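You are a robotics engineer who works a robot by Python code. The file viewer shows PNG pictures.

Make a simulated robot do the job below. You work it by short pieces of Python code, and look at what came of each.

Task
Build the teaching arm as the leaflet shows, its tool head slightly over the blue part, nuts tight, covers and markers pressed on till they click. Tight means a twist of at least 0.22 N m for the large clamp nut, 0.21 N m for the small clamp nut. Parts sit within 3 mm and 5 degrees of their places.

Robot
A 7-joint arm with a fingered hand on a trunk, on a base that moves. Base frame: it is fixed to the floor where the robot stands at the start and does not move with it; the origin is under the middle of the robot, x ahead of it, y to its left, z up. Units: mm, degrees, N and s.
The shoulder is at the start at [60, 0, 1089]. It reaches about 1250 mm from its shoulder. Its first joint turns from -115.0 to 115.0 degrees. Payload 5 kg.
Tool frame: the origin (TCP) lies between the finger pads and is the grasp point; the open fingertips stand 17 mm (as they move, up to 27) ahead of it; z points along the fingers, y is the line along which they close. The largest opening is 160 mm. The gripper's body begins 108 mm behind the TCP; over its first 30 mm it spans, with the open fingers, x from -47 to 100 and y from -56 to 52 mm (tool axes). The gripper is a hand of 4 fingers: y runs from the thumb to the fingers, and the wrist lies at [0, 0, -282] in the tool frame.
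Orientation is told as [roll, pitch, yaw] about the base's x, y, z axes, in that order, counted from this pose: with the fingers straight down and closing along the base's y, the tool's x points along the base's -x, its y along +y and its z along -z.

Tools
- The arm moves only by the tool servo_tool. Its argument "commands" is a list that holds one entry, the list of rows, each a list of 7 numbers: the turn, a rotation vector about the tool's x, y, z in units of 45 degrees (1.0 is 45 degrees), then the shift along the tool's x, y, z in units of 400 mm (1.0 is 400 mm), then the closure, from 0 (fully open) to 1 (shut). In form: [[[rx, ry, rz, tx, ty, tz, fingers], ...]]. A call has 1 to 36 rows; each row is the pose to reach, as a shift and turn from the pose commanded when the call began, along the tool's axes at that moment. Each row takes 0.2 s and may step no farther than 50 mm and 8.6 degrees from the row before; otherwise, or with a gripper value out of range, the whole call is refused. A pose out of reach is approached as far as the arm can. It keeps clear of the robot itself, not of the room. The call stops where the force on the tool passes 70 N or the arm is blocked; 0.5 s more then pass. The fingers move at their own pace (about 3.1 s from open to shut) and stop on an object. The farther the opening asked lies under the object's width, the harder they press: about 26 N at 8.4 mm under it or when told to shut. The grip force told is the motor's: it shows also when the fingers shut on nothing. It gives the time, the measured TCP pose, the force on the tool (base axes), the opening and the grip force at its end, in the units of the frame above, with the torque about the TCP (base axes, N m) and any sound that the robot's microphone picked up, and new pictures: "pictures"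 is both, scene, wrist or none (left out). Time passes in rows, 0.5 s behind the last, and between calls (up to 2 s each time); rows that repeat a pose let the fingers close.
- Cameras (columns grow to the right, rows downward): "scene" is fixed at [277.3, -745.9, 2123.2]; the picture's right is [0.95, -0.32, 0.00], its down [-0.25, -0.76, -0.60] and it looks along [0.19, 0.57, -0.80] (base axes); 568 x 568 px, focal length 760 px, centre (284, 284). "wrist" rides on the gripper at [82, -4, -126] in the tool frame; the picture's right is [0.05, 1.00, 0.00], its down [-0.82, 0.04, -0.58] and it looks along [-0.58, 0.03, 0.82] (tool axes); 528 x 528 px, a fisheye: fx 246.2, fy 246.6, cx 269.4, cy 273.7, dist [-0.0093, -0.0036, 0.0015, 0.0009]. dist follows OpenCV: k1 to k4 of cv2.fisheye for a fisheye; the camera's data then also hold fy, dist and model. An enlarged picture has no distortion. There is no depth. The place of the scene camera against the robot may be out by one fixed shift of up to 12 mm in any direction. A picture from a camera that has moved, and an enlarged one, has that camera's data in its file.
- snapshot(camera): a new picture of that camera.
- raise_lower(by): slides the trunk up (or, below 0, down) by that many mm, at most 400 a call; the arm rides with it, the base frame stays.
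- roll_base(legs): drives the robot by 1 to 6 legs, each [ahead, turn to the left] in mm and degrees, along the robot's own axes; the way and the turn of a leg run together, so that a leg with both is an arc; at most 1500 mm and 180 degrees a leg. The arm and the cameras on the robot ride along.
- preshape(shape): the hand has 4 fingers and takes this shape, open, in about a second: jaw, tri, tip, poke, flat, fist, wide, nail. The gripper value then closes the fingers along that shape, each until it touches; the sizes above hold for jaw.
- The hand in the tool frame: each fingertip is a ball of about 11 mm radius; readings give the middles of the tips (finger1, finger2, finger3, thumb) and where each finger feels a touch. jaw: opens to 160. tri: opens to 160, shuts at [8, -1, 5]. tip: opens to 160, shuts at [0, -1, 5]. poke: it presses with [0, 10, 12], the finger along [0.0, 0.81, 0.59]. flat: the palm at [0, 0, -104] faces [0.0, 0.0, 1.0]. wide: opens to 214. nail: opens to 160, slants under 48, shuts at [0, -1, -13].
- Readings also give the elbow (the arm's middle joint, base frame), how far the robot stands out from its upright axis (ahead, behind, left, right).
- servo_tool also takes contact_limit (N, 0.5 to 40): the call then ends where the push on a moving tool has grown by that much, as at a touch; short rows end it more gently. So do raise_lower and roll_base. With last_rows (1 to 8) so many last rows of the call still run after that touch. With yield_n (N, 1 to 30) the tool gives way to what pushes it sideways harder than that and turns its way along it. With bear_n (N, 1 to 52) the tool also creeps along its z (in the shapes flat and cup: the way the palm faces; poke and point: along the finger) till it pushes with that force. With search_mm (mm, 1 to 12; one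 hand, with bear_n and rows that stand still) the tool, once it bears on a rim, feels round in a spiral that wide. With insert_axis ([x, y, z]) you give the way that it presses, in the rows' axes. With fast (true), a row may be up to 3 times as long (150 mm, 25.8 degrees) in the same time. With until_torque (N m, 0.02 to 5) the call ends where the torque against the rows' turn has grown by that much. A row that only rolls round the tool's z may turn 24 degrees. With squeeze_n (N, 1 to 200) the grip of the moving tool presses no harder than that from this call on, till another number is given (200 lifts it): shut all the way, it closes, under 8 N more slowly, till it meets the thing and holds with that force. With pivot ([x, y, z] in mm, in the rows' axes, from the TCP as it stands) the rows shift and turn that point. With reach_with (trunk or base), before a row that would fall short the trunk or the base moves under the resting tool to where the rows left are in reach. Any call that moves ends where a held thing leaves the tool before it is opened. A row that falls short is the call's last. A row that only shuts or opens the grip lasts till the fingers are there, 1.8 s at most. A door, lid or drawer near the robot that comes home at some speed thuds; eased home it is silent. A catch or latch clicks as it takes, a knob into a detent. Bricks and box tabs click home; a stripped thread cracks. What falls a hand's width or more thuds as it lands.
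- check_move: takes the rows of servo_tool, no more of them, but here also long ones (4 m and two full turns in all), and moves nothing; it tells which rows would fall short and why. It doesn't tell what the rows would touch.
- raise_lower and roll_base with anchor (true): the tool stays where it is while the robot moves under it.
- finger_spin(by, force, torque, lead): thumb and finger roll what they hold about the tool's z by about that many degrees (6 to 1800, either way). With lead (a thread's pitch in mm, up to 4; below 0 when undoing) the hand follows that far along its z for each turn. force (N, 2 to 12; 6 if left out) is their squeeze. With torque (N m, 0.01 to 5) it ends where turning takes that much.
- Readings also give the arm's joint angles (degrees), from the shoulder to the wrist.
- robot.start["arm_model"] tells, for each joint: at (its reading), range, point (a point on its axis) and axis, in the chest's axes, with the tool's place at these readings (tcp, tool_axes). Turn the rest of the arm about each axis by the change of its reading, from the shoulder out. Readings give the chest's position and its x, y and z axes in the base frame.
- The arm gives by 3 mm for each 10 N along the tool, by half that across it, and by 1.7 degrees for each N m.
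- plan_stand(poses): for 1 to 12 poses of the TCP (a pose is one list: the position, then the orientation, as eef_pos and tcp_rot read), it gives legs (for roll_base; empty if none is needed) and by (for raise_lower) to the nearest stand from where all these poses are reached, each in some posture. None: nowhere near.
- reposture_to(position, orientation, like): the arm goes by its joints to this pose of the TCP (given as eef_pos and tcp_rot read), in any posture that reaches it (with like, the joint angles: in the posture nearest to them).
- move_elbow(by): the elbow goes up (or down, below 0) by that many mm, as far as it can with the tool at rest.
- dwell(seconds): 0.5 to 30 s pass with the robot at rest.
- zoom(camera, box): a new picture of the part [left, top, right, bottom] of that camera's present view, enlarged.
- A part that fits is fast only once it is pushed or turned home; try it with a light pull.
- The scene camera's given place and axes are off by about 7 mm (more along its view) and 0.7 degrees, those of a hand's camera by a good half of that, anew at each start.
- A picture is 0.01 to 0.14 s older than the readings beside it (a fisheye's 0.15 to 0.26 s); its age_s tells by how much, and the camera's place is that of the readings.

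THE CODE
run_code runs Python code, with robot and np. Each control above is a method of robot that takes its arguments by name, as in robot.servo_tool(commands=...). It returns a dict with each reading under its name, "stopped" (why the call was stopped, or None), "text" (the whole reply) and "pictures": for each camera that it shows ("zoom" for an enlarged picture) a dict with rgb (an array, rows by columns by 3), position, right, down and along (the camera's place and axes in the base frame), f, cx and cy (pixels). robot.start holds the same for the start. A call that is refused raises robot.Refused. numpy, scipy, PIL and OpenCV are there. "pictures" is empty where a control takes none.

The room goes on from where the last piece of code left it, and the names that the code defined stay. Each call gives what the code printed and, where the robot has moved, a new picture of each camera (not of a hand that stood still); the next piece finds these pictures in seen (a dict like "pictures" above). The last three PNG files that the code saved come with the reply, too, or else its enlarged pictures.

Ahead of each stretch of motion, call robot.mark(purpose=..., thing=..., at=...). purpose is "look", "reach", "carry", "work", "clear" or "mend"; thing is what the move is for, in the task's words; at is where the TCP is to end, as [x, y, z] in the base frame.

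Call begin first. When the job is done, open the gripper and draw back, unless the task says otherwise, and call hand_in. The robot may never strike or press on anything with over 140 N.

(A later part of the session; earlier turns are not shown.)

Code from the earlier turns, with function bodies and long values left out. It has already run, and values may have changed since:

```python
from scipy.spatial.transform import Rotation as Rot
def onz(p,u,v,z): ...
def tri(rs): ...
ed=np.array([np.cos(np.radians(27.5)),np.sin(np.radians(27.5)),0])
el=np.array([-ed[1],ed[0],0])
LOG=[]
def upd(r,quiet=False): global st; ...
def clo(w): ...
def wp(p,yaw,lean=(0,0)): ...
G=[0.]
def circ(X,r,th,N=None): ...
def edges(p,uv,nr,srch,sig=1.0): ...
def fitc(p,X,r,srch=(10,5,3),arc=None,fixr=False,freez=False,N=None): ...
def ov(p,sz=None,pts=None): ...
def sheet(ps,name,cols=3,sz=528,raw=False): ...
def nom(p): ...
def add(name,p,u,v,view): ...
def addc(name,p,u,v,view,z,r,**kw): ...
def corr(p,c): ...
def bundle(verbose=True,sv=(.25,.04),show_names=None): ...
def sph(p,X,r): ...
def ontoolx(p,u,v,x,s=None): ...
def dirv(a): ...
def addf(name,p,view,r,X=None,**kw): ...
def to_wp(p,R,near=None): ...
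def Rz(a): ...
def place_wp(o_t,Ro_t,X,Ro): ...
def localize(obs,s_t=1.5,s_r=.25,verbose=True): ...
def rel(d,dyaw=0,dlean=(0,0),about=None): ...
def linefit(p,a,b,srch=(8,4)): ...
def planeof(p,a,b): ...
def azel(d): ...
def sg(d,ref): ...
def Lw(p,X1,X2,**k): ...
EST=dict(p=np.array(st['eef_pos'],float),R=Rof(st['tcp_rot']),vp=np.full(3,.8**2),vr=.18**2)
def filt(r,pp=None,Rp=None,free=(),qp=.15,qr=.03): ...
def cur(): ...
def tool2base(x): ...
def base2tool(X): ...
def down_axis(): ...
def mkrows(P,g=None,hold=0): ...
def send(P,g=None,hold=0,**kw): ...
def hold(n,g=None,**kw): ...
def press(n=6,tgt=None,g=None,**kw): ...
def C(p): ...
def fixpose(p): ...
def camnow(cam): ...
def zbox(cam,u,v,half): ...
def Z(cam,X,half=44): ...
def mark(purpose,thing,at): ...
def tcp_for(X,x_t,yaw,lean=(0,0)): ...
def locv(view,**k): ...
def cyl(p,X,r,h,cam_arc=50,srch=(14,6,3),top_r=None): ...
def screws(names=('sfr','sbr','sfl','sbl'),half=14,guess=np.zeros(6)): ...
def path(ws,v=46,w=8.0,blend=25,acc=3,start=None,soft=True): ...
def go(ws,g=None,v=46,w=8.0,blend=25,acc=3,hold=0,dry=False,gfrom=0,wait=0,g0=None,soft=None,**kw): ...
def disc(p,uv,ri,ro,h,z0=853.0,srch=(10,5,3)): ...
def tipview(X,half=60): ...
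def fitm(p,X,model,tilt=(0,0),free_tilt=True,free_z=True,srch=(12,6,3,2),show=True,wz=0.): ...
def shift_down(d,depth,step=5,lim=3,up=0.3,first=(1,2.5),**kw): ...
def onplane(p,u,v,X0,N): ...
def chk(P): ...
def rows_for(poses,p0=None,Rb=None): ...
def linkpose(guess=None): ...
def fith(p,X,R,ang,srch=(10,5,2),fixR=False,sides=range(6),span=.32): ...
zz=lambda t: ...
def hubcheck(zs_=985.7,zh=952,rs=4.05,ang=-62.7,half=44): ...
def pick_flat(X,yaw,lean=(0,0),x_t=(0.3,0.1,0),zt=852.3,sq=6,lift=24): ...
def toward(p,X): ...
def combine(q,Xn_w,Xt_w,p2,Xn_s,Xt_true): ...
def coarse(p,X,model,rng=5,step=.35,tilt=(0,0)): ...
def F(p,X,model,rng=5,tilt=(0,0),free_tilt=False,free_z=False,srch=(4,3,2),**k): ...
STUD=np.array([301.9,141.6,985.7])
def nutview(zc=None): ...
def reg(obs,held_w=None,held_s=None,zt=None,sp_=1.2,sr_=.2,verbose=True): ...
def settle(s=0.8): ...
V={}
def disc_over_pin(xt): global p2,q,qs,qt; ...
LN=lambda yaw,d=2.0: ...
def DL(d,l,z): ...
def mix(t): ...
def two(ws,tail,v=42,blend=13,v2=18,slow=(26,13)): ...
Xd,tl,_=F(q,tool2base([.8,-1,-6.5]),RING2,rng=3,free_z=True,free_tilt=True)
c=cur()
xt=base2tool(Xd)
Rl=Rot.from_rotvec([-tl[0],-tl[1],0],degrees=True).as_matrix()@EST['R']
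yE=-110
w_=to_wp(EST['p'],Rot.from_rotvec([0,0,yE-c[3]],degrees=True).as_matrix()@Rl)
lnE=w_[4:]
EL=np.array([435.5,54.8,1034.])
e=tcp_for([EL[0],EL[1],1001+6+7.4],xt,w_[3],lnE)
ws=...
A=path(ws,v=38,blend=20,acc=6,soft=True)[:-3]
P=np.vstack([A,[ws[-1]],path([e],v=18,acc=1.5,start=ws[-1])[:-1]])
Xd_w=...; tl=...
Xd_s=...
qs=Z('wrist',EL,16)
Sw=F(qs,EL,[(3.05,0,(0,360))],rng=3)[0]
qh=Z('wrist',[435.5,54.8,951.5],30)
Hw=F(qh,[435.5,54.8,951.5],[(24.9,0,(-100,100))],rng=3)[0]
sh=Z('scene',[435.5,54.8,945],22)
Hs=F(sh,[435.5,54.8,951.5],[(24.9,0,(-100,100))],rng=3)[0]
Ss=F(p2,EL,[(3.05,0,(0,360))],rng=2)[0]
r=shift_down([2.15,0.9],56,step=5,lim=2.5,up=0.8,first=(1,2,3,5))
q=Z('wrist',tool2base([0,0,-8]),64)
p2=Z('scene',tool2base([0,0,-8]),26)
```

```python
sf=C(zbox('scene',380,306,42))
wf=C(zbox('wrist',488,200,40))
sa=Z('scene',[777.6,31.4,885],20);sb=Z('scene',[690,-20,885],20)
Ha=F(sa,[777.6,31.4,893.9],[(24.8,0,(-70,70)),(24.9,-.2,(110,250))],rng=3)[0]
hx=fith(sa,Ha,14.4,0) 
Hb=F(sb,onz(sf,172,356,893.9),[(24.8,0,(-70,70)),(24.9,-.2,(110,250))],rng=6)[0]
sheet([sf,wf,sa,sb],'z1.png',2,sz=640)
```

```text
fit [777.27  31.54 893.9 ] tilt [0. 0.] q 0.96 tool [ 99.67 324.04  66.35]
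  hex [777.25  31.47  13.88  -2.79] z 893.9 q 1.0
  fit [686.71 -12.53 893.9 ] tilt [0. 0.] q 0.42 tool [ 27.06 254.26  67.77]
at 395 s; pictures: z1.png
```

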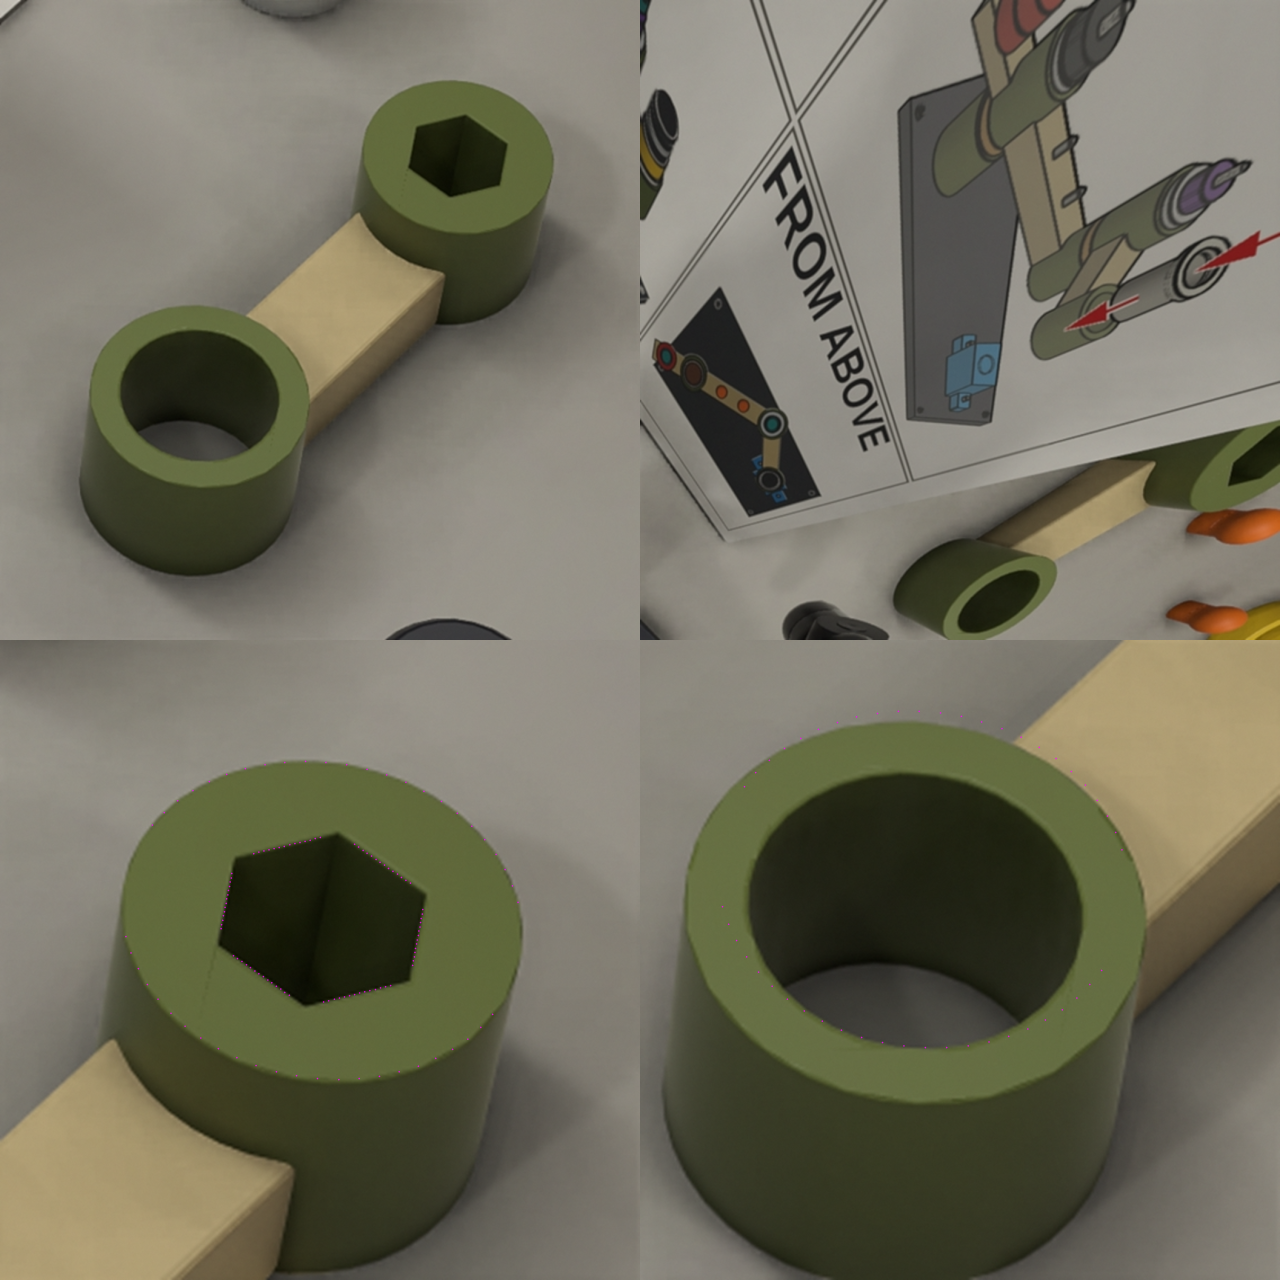

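```python
sb=Z('scene',[686,-16,880],24)
O=fitc(sb,[686,-16,893.9],27,srch=(14,6,3));I=fitc(sb,O[0],20,srch=(10,5,2));print(O,I)
az=np.degrees(np.arctan2(*(sb['position']-O[0])[[1,0]]))
Bm=fitc(sb,O[0]-[0,0,41.3],O[1],arc=(az-70,az+70),fixr=True);print(Bm)
d=O[0]-Ha;print(np.linalg.norm(d[:2]),np.degrees(np.arctan2(d[1],d[0])))
sm=Z('scene',[732,8,878],26)
sheet([sb,sm],'z1.png',2,sz=640)
for L_ in LOG:
    if L_.get('shape')=='jaw' and 93<L_['t']<123: print(L_['t'],L_['eef_pos'],L_['tcp_rot'],L_['grip_width'],L_['grasp_force'],L_['fingertips'],L_.get('touch'),L_['ft_force'])
```

```text
(array([684.1, -16.6, 893.9]), np.float64(27.868850344675305), np.float64(0.8666666666666667)) (array([684.1, -16.6, 893.9]), np.float64(20.168558177638406), np.float64(1.0))
(array([684. , -16.8, 852.6]), np.float64(27.868850344675305), np.float64(1.0))
104.87078976573436 -152.69459249978036
94.2 [303.2, 141.7, 1026.7] [0.1, -0.2, 27.1] 158.1 0.0 [[30.3, 91.2, 6.1], [-0.1, 85.9, 6.4], [-29.9, 90.7, 6.2], [0.3, -87.5, 5.9]] None [0.2, -0.1, -0.7]
101.8 [541.7, -245.2, 965.2] [0.0, 0.2, 117.3] 52.7 0.0 [[30.3, 36.7, 6.4], [0.2, 36.3, 5.6], [-30.0, 36.5, 6.1], [0.9, -38.9, 4.1]] None [0.5, -0.2, -0.1]
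103.5 [543.1, -246.1, 871.9] [0.0, 0.1, 116.6] 52.7 0.2 [[30.3, 36.7, 6.4], [0.2, 36.3, 5.6], [-30.0, 36.5, 6.1], [0.9, -38.9, 4.1]] None [0.3, 0.3, 0.6]
105.3 [544.0, -244.1, 872.0] [0.0, 0.1, 116.6] 25.6 26.2 [[30.2, 23.0, 6.1], [0.4, 23.7, 6.3], [-30.1, 22.6, 6.0], [-0.4, -25.2, 4.6]] [[29.9, 15.2, 5.8], [0.3, 14.5, 6.1], [-30.4, 14.1, 5.8], [-0.3, -15.3, 4.2]] [0.3, -0.4, 1.0]
112.5 [367.7, 98.9, 983.5] [0.0, 0.1, -33.2] 25.7 25.8 [[30.0, 21.4, 6.4], [0.1, 22.0, 6.0], [-30.1, 22.6, 6.0], [-0.4, -25.2, 4.6]] [[29.5, 14.1, 5.9], [-0.2, 14.2, 6.1], [-30.6, 14.9, 6.3], [0.0, -14.0, 4.1]] [1.4, -0.5, -2.7]
113.7 [370.6, 100.7, 975.2] [1.1, -0.2, -32.6] 25.7 25.6 [[30.0, 21.4, 6.4], [0.1, 22.0, 6.0], [-30.1, 22.6, 6.0], [-0.4, -25.2, 4.6]] [[29.8, 14.1, 6.5], [-0.5, 14.3, 5.7], [-30.2, 15.1, 6.6], [-0.4, -14.7, 3.8]] [-0.5, -0.5, -3.0]
114.2 [370.4, 100.5, 975.4] [1.1, -0.2, -32.6] 25.7 26.1 [[30.0, 21.4, 6.4], [0.1, 22.0, 6.0], [-30.1, 22.6, 6.0], [-0.4, -25.2, 4.6]] [[29.9, 13.7, 6.3], [0.0, 13.5, 5.5], [-29.9, 14.2, 5.5], [-0.1, -14.4, 3.9]] [0.8, 0.1, -2.9]
114.9 [370.4, 100.5, 975.4] [1.1, -0.2, -32.6] 25.7 25.7 [[30.0, 21.4, 6.4], [0.1, 22.0, 6.0], [-30.1, 22.6, 6.0], [-0.4, -25.2, 4.6]] [[30.1, 13.8, 5.7], [0.1, 14.0, 5.9], [-29.8, 15.2, 6.3], [0.1, -15.4, 4.0]] [-0.3, 0.5, -4.0]
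118.8 [367.7, 100.6, 930.7] [0.9, -0.1, -32.7] 26.2 26.1 [[30.0, 21.4, 6.4], [0.1, 22.0, 6.0], [-30.1, 22.6, 6.0], [-0.4, -25.2, 4.6]] [[30.3, 15.0, 6.3], [0.4, 15.2, 6.4], [-30.3, 15.5, 6.2], [-0.3, -15.2, 3.2]] [0.7, 0.1, -0.5]
121.6 [370.5, 99.2, 1059.6] [1.2, -0.1, -32.7] 52.1 0.1 [[31.2, 36.1, 6.0], [-0.2, 37.3, 5.8], [-30.3, 37.2, 7.0], [0.4, -39.0, 3.7]] None [-0.4, 0.0, -0.3]
at 395 s; pictures: z1.png
```

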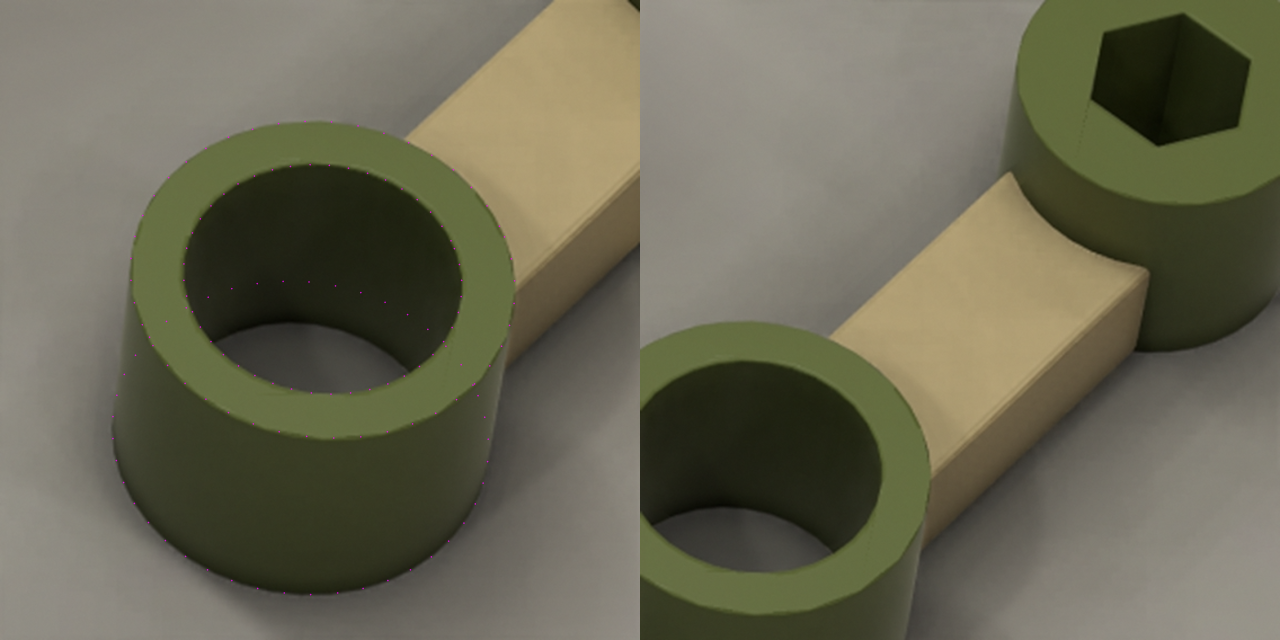

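```python
c=cur()
mark('clear','orange ring',c+[0,0,105,0,0,0])
r=hold(1,clo(52))
up=wp([c[0]-1,c[1],1062],-113)
r=go([c+[0,0,50,0,0,0],up],v=36,acc=2,blend=8,soft=False)
r=robot.preshape(shape='jaw');upd(r,True);G[0]=0
FH=np.array([777.27,31.5,893.9]);FS=np.array([684.1,-16.6,893.9]);fd=(FS-FH)/np.linalg.norm(FS-FH)
Xg=FH+fd*50.4
mark('reach','short link',[Xg[0],Xg[1],872])
e=tcp_for([Xg[0],Xg[1],935],(0,-0.3,0),-152.7)
ws=[wp(DL(480,-265,1052),-128),wp(DL(610,-326,1005),-148),e+[0,0,35,0,0,0],e]
r=go(ws,g=clo(62),blend=16,v=40);settle(.6)
q=Z('wrist',FH-[0,0,5],48);qb=Z('wrist',FS,40)
Hw=F(q,FH,[(24.8,0,(-70,70)),(24.9,-.2,(110,250))],rng=4)[0];hx=fith(q,Hw,13.9,-2.7)
Sw=F(qb,FS,[(20.17,0,(-70,70)),(27.8,0,(-60,60))],rng=4)[0]
d=Sw-Hw;print(np.linalg.norm(d[:2]),np.degrees(np.arctan2(d[1],d[0])))
sheet([q,qb],'z1.png',2)
```

```text
t 397.0 pos [438.1, 53.4, 955.1] rot [1.8, -2.8, -110.4] F [0.6, 0.2, 0.6] T [0.0, -0.01, 0.0] w 51.7 gf 0.0 stopped None
    mean force: [0.04, 0.06, -0.02]
    fingertips: [[30.3, 121.1, -10.7], [-0.3, 35.8, -9.5], [-30.1, 119.3, -10.4], [0.5, -37.9, -11.2]]
    joint angles: [-6.8, 15.4, 0.9, 123.9, -5.4, 40.6, 32.5]
    joints allow a turn about the tool's z of: [210.0, -260.0]
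t 398.3 pos [436.5, 52.8, 1062.5] rot [-0.2, -0.2, -113.0] F [-0.3, 0.1, 0.2] T [0.01, 0.05, 0.01] w 51.8 gf 0.1 stopped None
    fingertips: [[29.7, 123.6, -14.8], [-0.3, 35.8, -9.5], [-30.6, 122.4, -12.5], [0.5, -37.9, -11.2]]
    joint angles: [-4.8, 7.7, 0.9, 118.0, -0.3, 54.5, 29.2]
    joints allow a turn about the tool's z of: [140.0, -200.0]
   est [ 436.86   53.33 1062.26] innov [-0.51 -0.75  0.5 ] [-0.11  0.26 -0.  ]
t 402.4 pos [732.3, 9.9, 936.3] rot [-0.2, 0.0, -152.5] F [0.7, -0.3, -0.2] T [-0.02, 0.04, -0.03] w 62.0 gf 0.0 stopped None
    fingertips: [[29.8, 40.8, 6.3], [0.2, 40.5, 6.3], [-29.6, 40.7, 7.0], [0.2, -44.2, 4.3]]
    joint angles: [-4.9, 45.0, -7.7, 75.5, 6.5, 60.1, 58.9]
    joints allow a turn about the tool's z of: [140.0, -270.0]
   est [732.47   8.94 935.68] innov [-0.32  1.79  1.3 ] [0.18 0.09 0.2 ]
   est [732.42   9.23 935.94] innov [-0.17  0.86  0.72] [0.13 0.07 0.14]
  fit [777.7   31.17 893.9 ] tilt [0. 0.] q 0.97 tool [50.3   1.41 42.04]
  hex [777.77  31.28  13.96  -2.96] z 893.9 q 1.0
  fit [684.49 -16.61 893.9 ] tilt [0. 0.] q 0.92 tool [-54.44   0.96  42.04]
104.73872142939877 -152.85965815303032
at 403 s; pictures: scene, wrist, z1.png
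```

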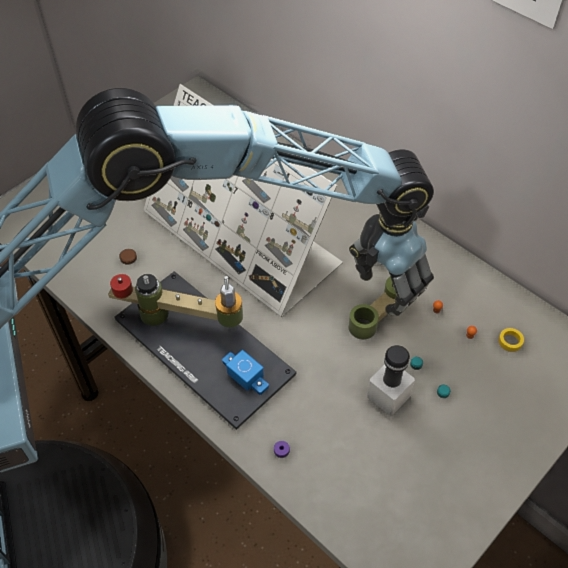

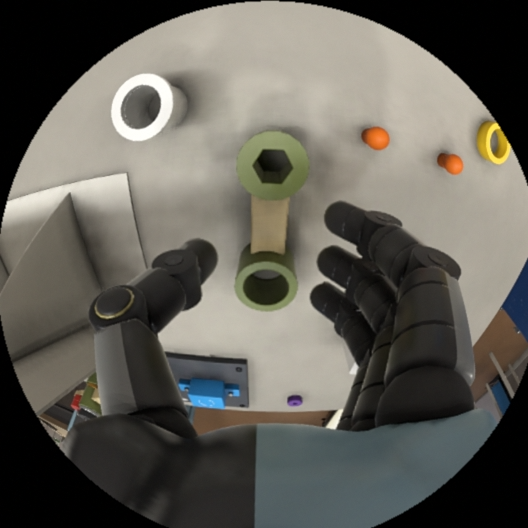

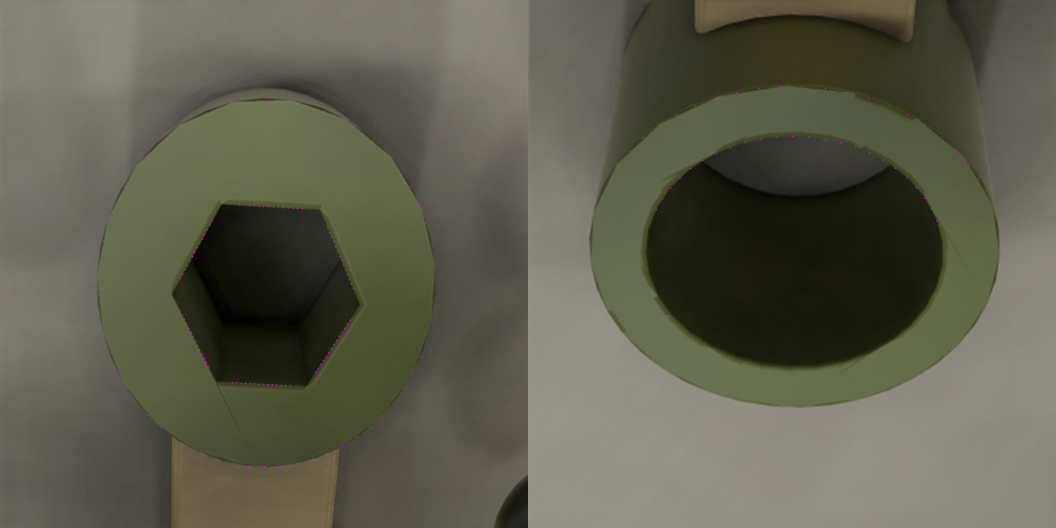

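```python
V['bush']=Z('wrist',[778,135,885],46);V['m1']=Z('wrist',[840,-26,866],20);V['m2b']=Z('wrist',[876.5,-103.6,866],18)
sheet([V['bush'],V['m1'],V['m2b']],'z2.png',3)
Xg=Hw+(Sw-Hw)/np.linalg.norm(Sw-Hw)*50.4
e=tcp_for([Xg[0],Xg[1],872.5],(0,-0.4,0),-152.8)
r=go([e+[0,0,45,0,0,0],e],v=5,acc=1,blend=2,contact_limit=3)
if not r['stopped']:
    r=hold(2,1.0,squeeze_n=26)
q=Z('wrist',FH-[0,0,8],60);qb=Z('wrist',FS,50)
Hw=F(q,Hw,[(24.8,0,(-70,70)),(24.9,-.2,(110,250))],rng=4)[0];hx=fith(q,Hw,13.9,-2.7)
Sw=F(qb,Sw,[(20.17,0,(-70,70)),(27.8,0,(-60,60))],rng=4)[0]
sheet([q,qb],'z1.png',2)
```

```text
t 406.1 pos [734.7, 7.7, 871.1] rot [-0.4, 0.1, -152.9] F [-0.5, 0.4, -0.1] T [-0.03, -0.04, 0.0] w 62.0 gf 0.1 stopped None
    fingertips: [[29.8, 40.8, 6.3], [0.2, 40.5, 6.3], [-29.6, 40.7, 7.0], [0.2, -44.2, 4.3]]
    joint angles: [-4.7, 48.7, -7.5, 77.1, 7.2, 54.8, 58.8]
    joints allow a turn about the tool's z of: [140.0, -270.0]
   est [733.5    7.79 872.09] innov [ 1.67 -0.13 -1.4 ] [ 0.4   0.09 -0.1 ]
t 408.2 pos [734.7, 7.7, 871.0] rot [-0.3, 0.1, -152.9] F [-0.1, -0.4, 0.2] T [-0.01, -0.03, 0.01] w 28.9 gf 25.2 stopped None
    mean force: [0.06, 0.02, -0.12]
    fingertips: [[29.4, 23.8, 5.5], [-0.4, 19.7, 6.6], [-29.5, 22.3, 6.1], [-0.2, -28.3, 3.5]]
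    touch: [[35.2, 16.4, 6.6], [-0.7, 13.1, 6.5], [-34.6, 14.0, 5.4], [0.2, -18.1, 2.7]]
    joint angles: [-4.8, 48.7, -7.5, 77.1, 7.2, 54.7, 58.9]
    joints allow a turn about the tool's z of: [140.0, -270.0]
  fit [777.97  31.61 893.9 ] tilt [0. 0.] q 0.54 tool [ 50.45  -0.91 -21.79]
  hex [777.92  31.59  14.05  -5.01] z 893.9 q 1.0
  fit [682.43 -13.16 893.9 ] tilt [0. 0.] q 0.99 tool [-54.99  -4.72 -21.82]
at 408 s; pictures: scene, wrist, z2.png, z1.png
```

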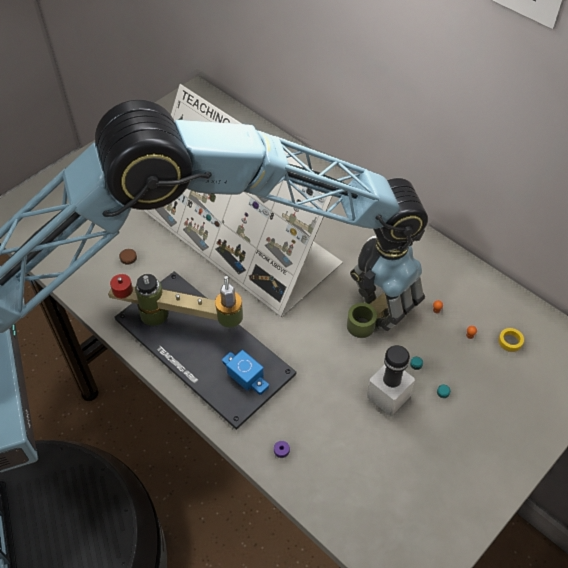

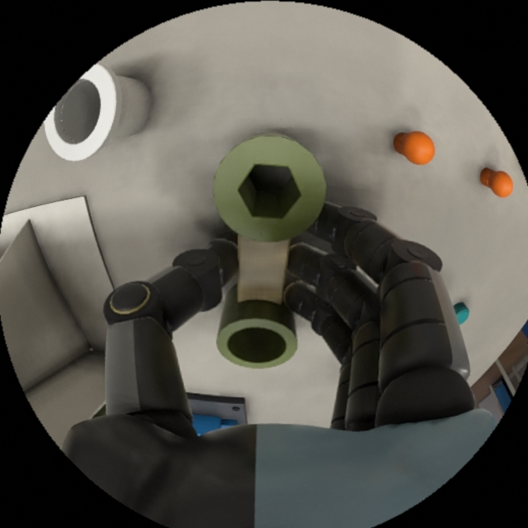

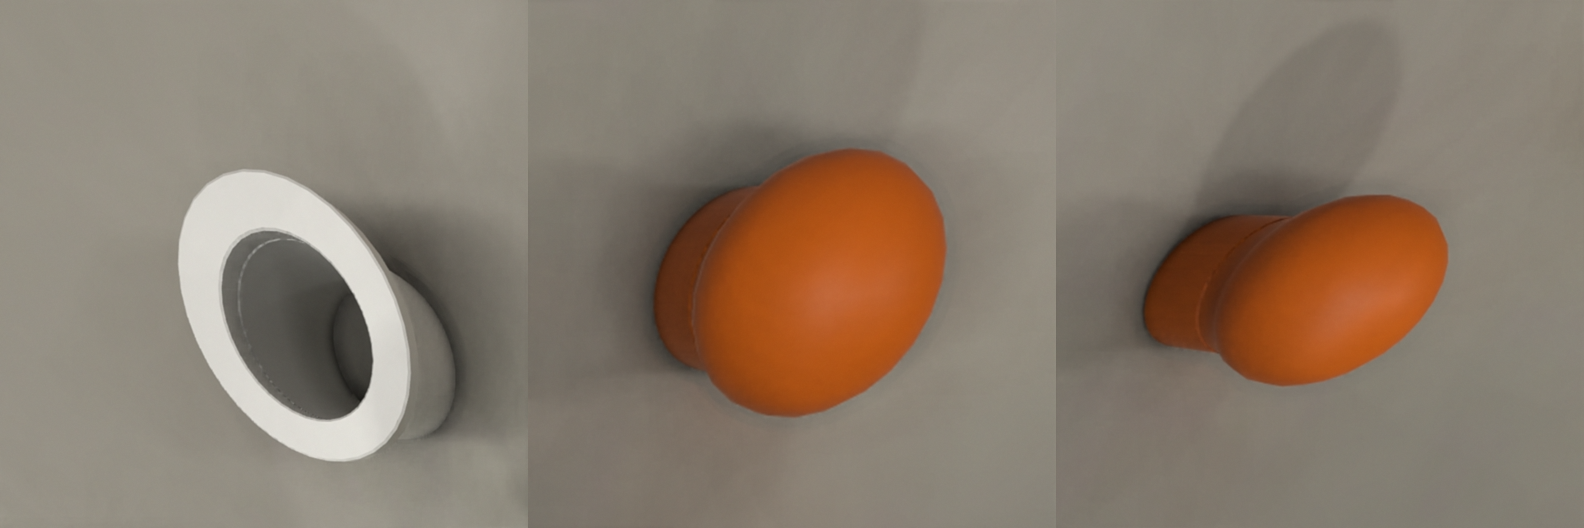

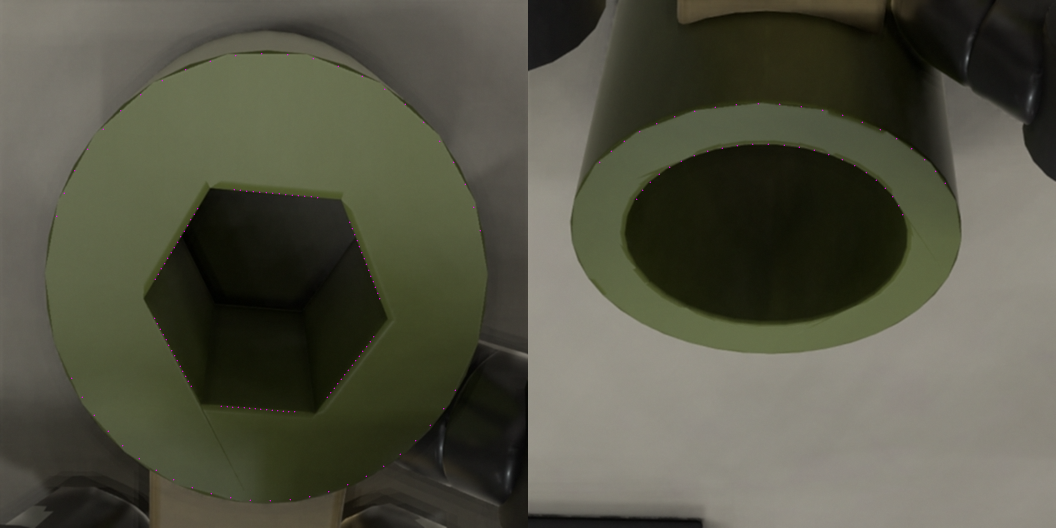

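```python
c=cur();hT=base2tool(np.r_[hx[0]]);sT=base2tool(Sw)
off=np.degrees(np.arctan2(*(Sw-hx[0])[[1,0]]))-c[3];print(off)
yF=-93.0-off
lnF=Rot.from_rotvec([0,0,yF-c[3]],degrees=True).apply([c[4],c[5],0])[:2]
e=tcp_for([EL[0],EL[1],1034+8+41.5],hT,yF,lnF)
mark('carry','short link',[e[0],e[1],978.6])
ws=[c+[0,0,70,0,0,0],wp(DL(590,-325,1015),-142),wp(DL(470,-285,1078),-112),e+[8,-14,16,-4,0,0],e]
P=go(ws,blend=16,v=42,acc=4,dry=True);print(np.round(np.c_[P[:,:3]@ed,P[:,:3]@el,P[:,2:]],0))
r=send(P)
if not r['stopped']:
    settle(.9)
    q=Z('wrist',tool2base(hT+[0,0,12]),50);qb=Z('wrist',tool2base(sT),50);p2=Z('scene',[435.6,55,1045],26)
    sheet([q,qb,p2],'z1.png',3,sz=600)
```

```text
-2.0661199557848136
16 every row is in reach
[[ 654. -332.  882. -153.    0.    0.]
 [ 654. -332.  903. -153.    0.    0.]
 [ 652. -332.  934. -152.    0.    0.]
 [ 631. -329.  968. -149.    0.    0.]
 [ 604. -326.  999. -144.    0.    0.]
 [ 573. -319. 1024. -138.    0.    0.]
 [ 541. -309. 1041. -130.    0.    0.]
 [ 510. -298. 1057. -122.    0.    0.]
 [ 478. -287. 1073. -114.    0.    0.]
 [ 446. -263. 1078. -107.    0.    0.]
 [ 415. -236. 1078. -100.    0.    0.]
 [ 395. -215. 1074.  -95.    0.    0.]
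 [ 390. -203. 1066.  -92.    0.    0.]
 [ 389. -198. 1063.  -91.    0.    0.]
 [ 388. -197. 1062.  -91.    0.    0.]
 [ 388. -197. 1062.  -91.    0.    0.]]
t 411.7 pos [435.3, 5.6, 1061.4] rot [0.0, 0.0, -91.0] F [0.1, 0.6, -1.8] T [-0.02, -0.04, 0.0] w 28.9 gf 25.9 stopped None
    fingertips: [[29.4, 23.8, 5.5], [-0.4, 19.7, 6.6], [-29.5, 22.3, 6.1], [-0.2, -26.3, 3.5]]
    touch: [[35.2, 16.6, 6.4], [0.2, 12.3, 5.3], [-35.3, 16.0, 5.6], [0.1, -17.9, 3.1]]
    joint angles: [2.2, 7.3, 2.6, 118.7, -0.4, 54.0, 1.8]
    joints allow a turn about the tool's z of: [170.0, -180.0]
   est [ 435.44    4.97 1061.55] innov [-0.26  1.2  -0.29] [-0.02 -0.08 -0.07]
   est [ 435.46    5.19 1061.47] innov [ 0.06  0.63 -0.25] [-0.02 -0.06 -0.05]
at 413 s; pictures: scene, wrist, z1.png
```

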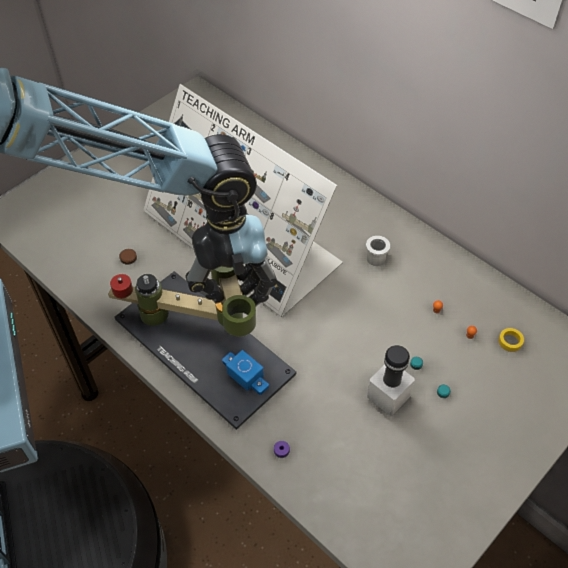

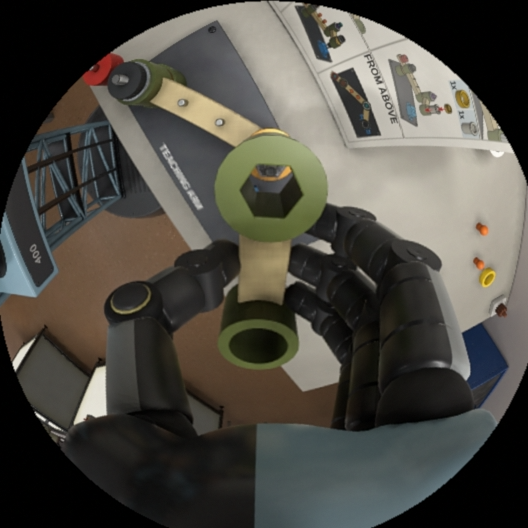

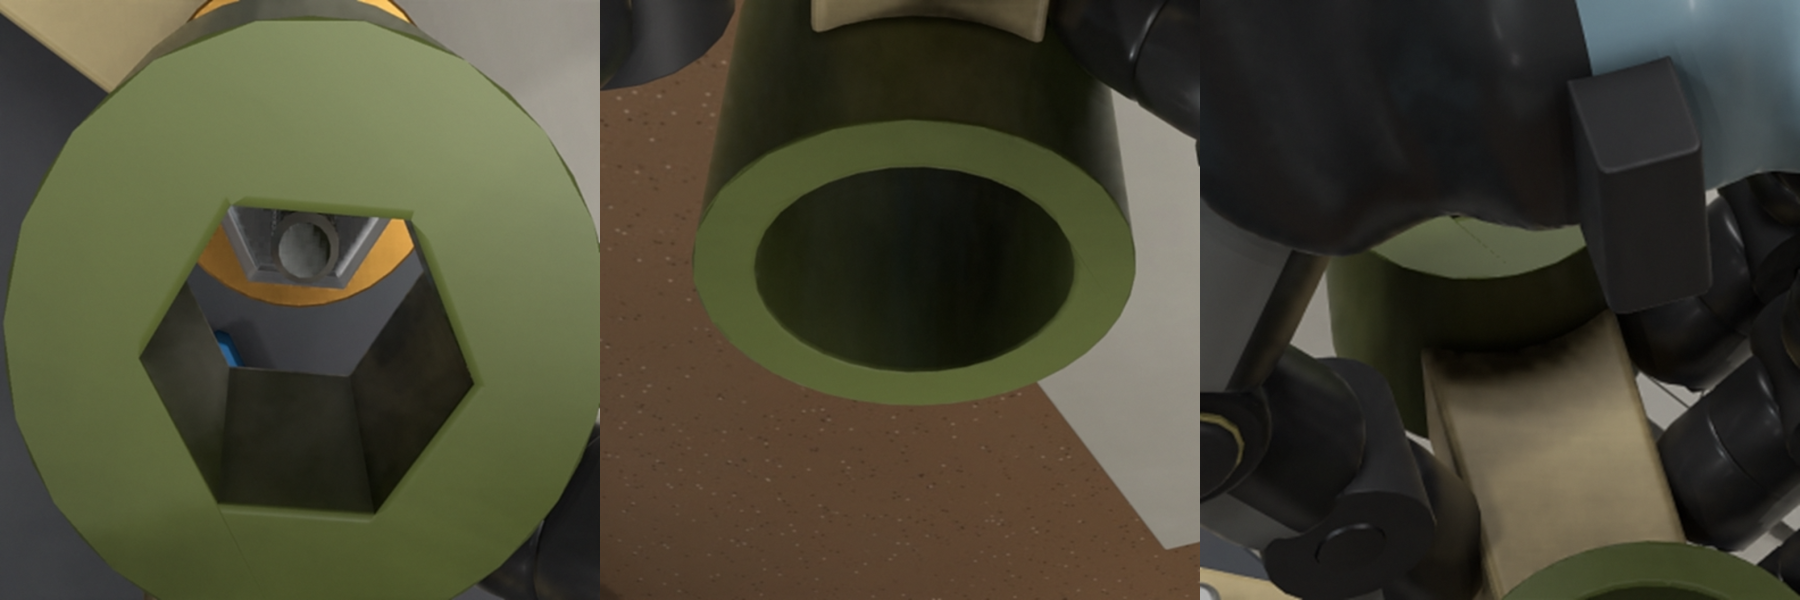

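```python
def hub2(zs_=1034.,zh=1001.,ang=-63.):
    global q,qb
    q=Z('wrist',tool2base(hT+[0,0,14]),38);qb=Z('wrist',tool2base(sT),50)
    az=np.degrees(np.arctan2(*(q['position']-tool2base(hT))[[1,0]]))
    far=[k for k in range(6) if np.cos(np.radians(ang+60*k+30-az))<0]
    Ht=fith(q,tool2base(hT),14.05,ang,srch=(8,4,2))
    Hb=fith(q,Ht[0]-[0,0,41.5],Ht[1],Ht[2],srch=(10,4,2),sides=far,fixR=True)
    Sk=F(qb,tool2base(sT),[(20.17,0,(-70,70,110,250)),(27.8,0,(-60,60))],rng=2,free_z=True)[0]
    S_=F(q,[*Hb[0][:2],zs_],[(3.05,0,(0,360))],rng=3)[0]
    Hp=fith(q,[*S_[:2],zh],11.3,ang,srch=(6,3,2),sides=far,fixR=True,span=.3)
    with np.printoptions(precision=2): print('stud-hub',S_[:2]-Hb[0][:2],'post-hub',Hp[0][:2]-Hb[0][:2],'top-bottom',Ht[0][:2]-Hb[0][:2],'angles',round(Ht[2],2),round(Hb[2],2),round(Hp[2],2),'socket dz',round(Sk[2]-Ht[0][2],2),'dir',np.degrees(np.arctan2(*(Sk-Ht[0])[[1,0]])))
    sheet([q,qb],'z1.png',2,sz=700);return Ht,Hb,S_,Hp,Sk
Ht,Hb,S_,Hp,Sk=hub2()
```

```text
hex [436.24  55.62  14.13 -62.7 ] z 1083.3 q 1.0
  hex [435.42  55.57  14.13 -62.54] z 1041.8 q 0.88
  fit [ 430.94  -48.34 1085.12] tilt [0. 0.] q 0.95 tool [-53.59  -3.63 -23.66]
  fit [ 436.29   55.12 1034.  ] tilt [0. 0.] q 0.92 tool [49.93  0.01 27.48]
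  hex [436.41  54.69  11.3  -63.04] z 1001.0 q 0.86
stud-hub [ 0.87 -0.46] post-hub [ 1.   -0.89] top-bottom [0.82 0.05] angles -62.7 -62.54 -63.04 socket dz 1.86 dir -92.91577455924406
at 413 s; pictures: z1.png
```

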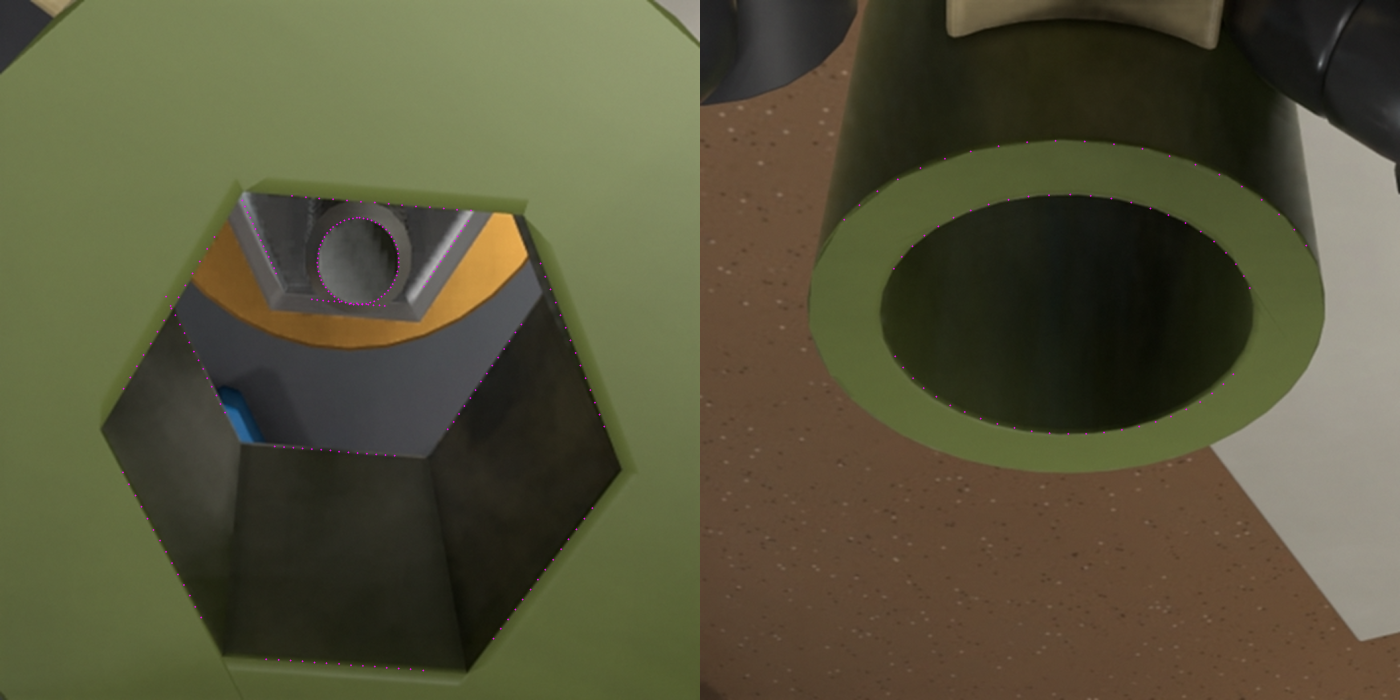

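```python
hT=base2tool(Ht[0]);hB=base2tool(Hb[0]);sT=base2tool(Sk)
a=rel([0.9,-0.6,0],-0.4,(0,-1.13),about=Hb[0])
r=send([a-[0,0,z,0,0,0] for z in (2,7,12,17,22,27,31,34,35.3)],contact_limit=3)
settle(.6)
Ht,Hb,S_,Hp,Sk=hub2()
```

```text
t 414.8 pos [436.6, 3.8, 1027.1] rot [0.9, -0.3, -91.3] F [-0.3, 0.4, -1.1] T [0.0, 0.01, -0.01] w 28.7 gf 26.3 stopped None
    fingertips: [[29.4, 23.8, 5.5], [-0.4, 19.7, 6.6], [-29.5, 22.3, 6.1], [-0.2, -26.3, 3.5]]
    touch: [[35.2, 17.0, 5.7], [0.6, 11.9, 5.7], [-34.5, 15.7, 5.9], [1.2, -18.0, 3.1]]
    joint angles: [1.9, 9.1, 2.5, 121.5, -0.9, 48.6, 2.9]
    joints allow a turn about the tool's z of: [170.0, -180.0]
   est [ 435.89    4.37 1026.42] innov [ 0.98 -0.79  0.94] [-0.33  0.19  0.06]
   est [ 436.01    4.33 1026.53] innov [ 0.51 -0.17  0.48] [-0.26  0.15  0.05]
  hex [436.72  54.74  14.14 -63.33] z 1048.2 q 1.0
  hex [436.67  54.77  14.14 -63.04] z 1006.7 q 1.0
  fit [ 430.64  -49.28 1050.  ] tilt [0. 0.] q 0.99 tool [-53.76  -3.7  -23.45]
  fit [ 437.32   54.15 1034.  ] tilt [0. 0.] q 1.0 tool [49.83  0.28 -7.54]
  hex [437.28  54.14  11.3  -62.95] z 1001.0 q 0.98
stud-hub [ 0.65 -0.62] post-hub [ 0.61 -0.63] top-bottom [ 0.06 -0.03] angles -63.33 -63.04 -62.95 socket dz 1.75 dir -93.34644828163707
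at 415 s; pictures: scene, wrist, z1.png
```

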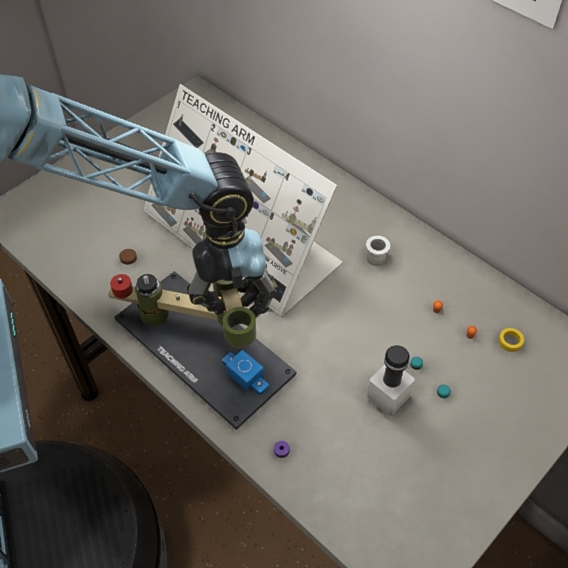

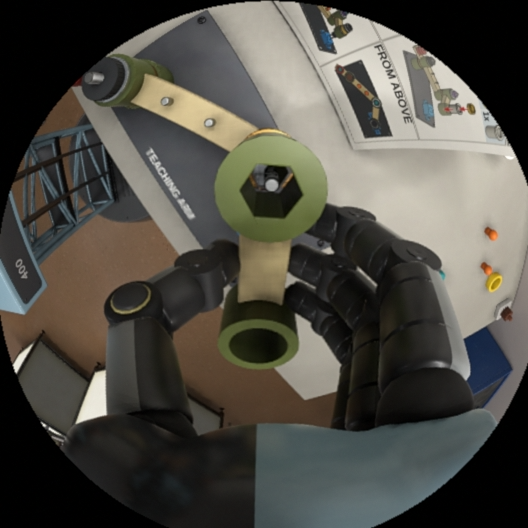

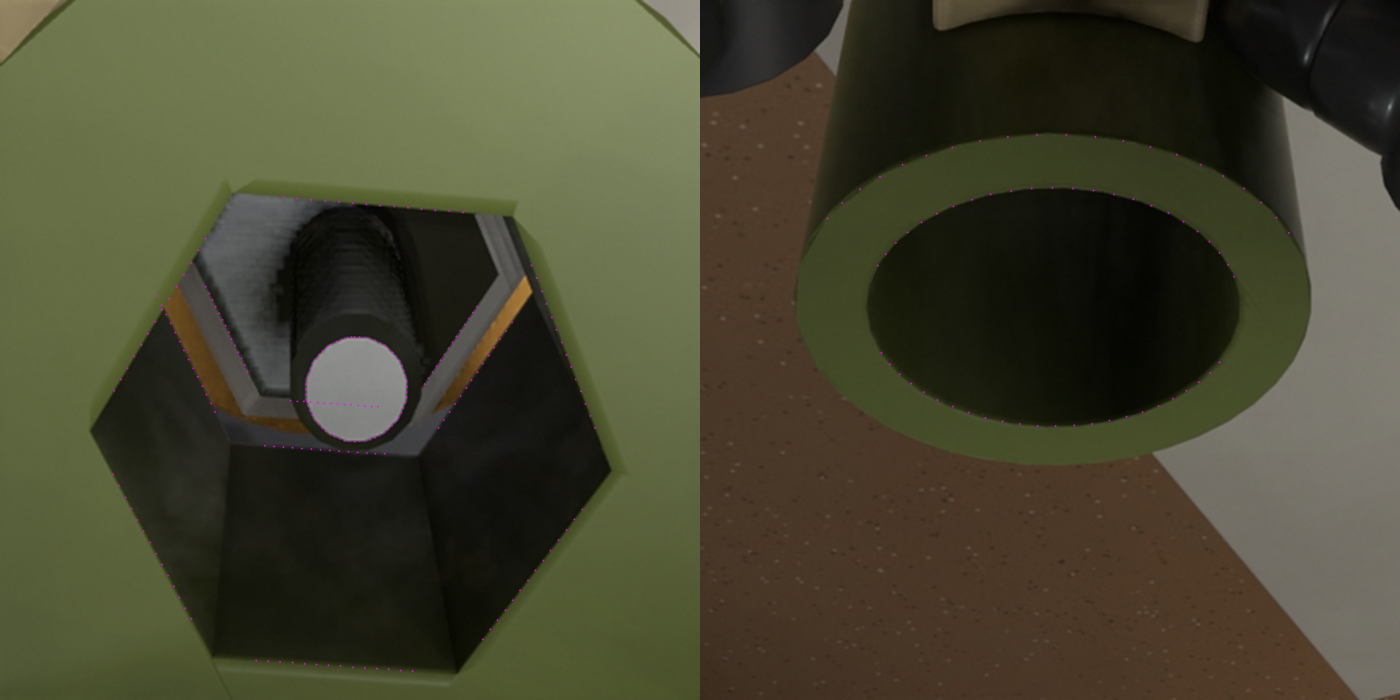

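```python
MP1=np.array([349.9,109.7,946.5]);MP2=np.array([386.85,85.7,946.5]);EL=np.array([435.58,54.78,1034.])
qa=Z('wrist',STUD,12);qm=Z('wrist',(MP1+MP2)/2,34)
A_=F(qa,STUD,[(3.95,0,(0,360))],rng=5)[0];B1=F(qm,MP1,[(2.45,0,(0,360))],rng=4)[0];B2=F(qm,MP2,[(2.45,0,(0,360))],rng=4)[0]
p2=Z('scene',Sk,24);Sk_s=F(p2,Sk,[(20.17,0,(-70,70,110,250)),(27.8,0,(-60,60))],rng=4)[0]
x=reg([(q,S_,EL,.15),(qa,A_,STUD,.4),(qm,B1,MP1,.4),(qm,B2,MP2,.4)],(qb,Sk),(p2,Sk_s),zt=2)
sheet([qa,qm,p2],'z1.png',3)
```

```text
fit [301.63 142.3  985.7 ] tilt [0. 0.] q 0.88 tool [ 134.85 -138.27   38.18]
  fit [350.62 110.56 946.5 ] tilt [0. 0.] q 0.96 tool [104.33 -89.26  78.3 ]
  fit [387.86  86.47 946.5 ] tilt [0. 0.] q 0.92 tool [ 81.12 -51.47  79.01]
  fit [ 428.87  -50.93 1050.  ] tilt [0. 0.] q 0.89 tool [-55.45  -5.43 -23.48]
  pose corr [-1.55  0.06 -1.52 -0.25 -0.07  0.05] held [ 429.1   -49.75 1048.23] +- [0.18 0.34 0.47] chi2 7.8
  res [0.6 0.8 0.6 1.1 0.1 0.1]
at 415 s; pictures: z1.png
```

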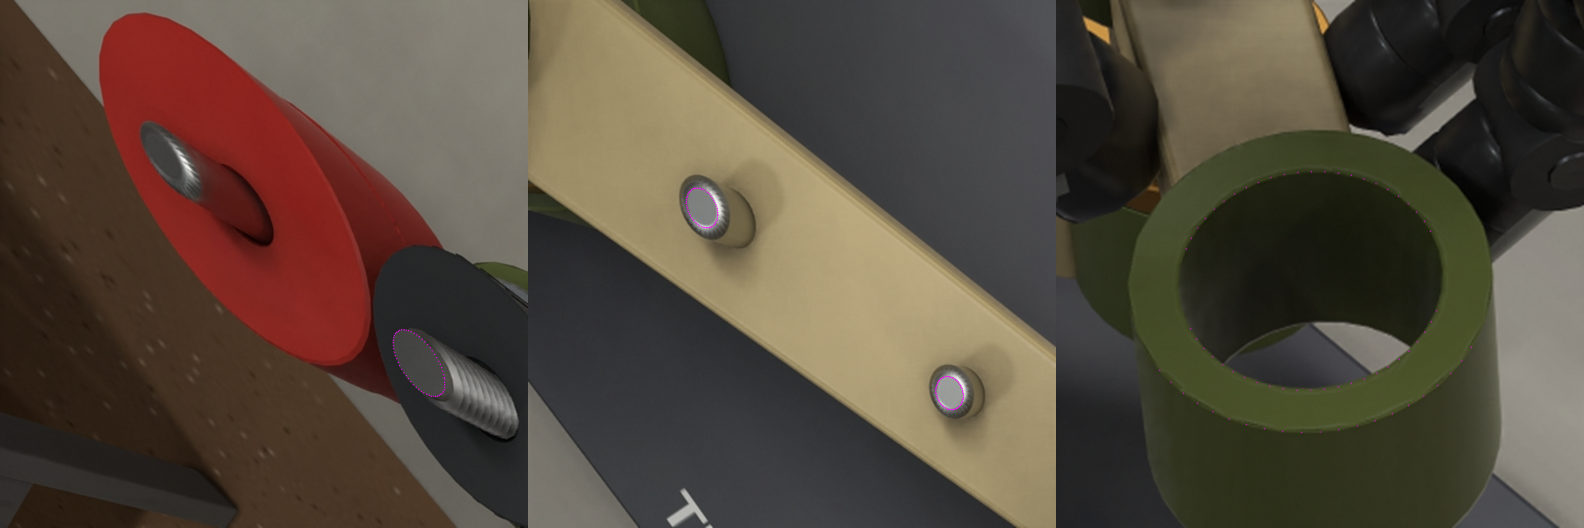

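```python
r=shift_down([0.62,-0.25,0.1],51,step=5,lim=4,up=0.3,first=(1,2.5,4,6))
print(cur())
q=Z('wrist',tool2base(hT+[0,0,0]),60);p2=Z('scene',[433,0,975],50)
```

```text
t 419.1 pos [436.6, 3.7, 980.6] rot [0.9, -0.2, -91.3] F [-0.4, -0.7, -1.0] T [0.0, 0.0, 0.03] w 28.8 gf 25.9 stopped stopped in row 15: the force on the tool changed by as much as was asked; the commanded pose now lies on the row's line, as far along as the tool got
    fingertips: [[31.5, 23.0, 6.0], [0.1, 19.7, 5.6], [-29.5, 22.3, 6.1], [0.3, -27.8, 3.0]]
    touch: [[35.2, 16.9, 5.3], [0.1, 13.3, 5.0], [-34.2, 14.9, 5.9], [0.4, -18.5, 2.9]]
    joint angles: [1.8, 12.6, 2.4, 123.7, -1.1, 42.8, 3.0]
    joints allow a turn about the tool's z of: [180.0, -240.0]
    stopped in row 15: the force on the tool changed by as much as was asked; the commanded pose now lies on the row's line, as far along as the tool got
   est [436.62   4.   980.6 ] innov [-0.03 -0.38 -0.01] [-0.11  0.12 -0.06]
[436.6   4.  980.6 -91.3  -0.1  -1. ]
at 419 s; pictures: scene, wrist, 588_zoom.png, 589_zoom.png
```

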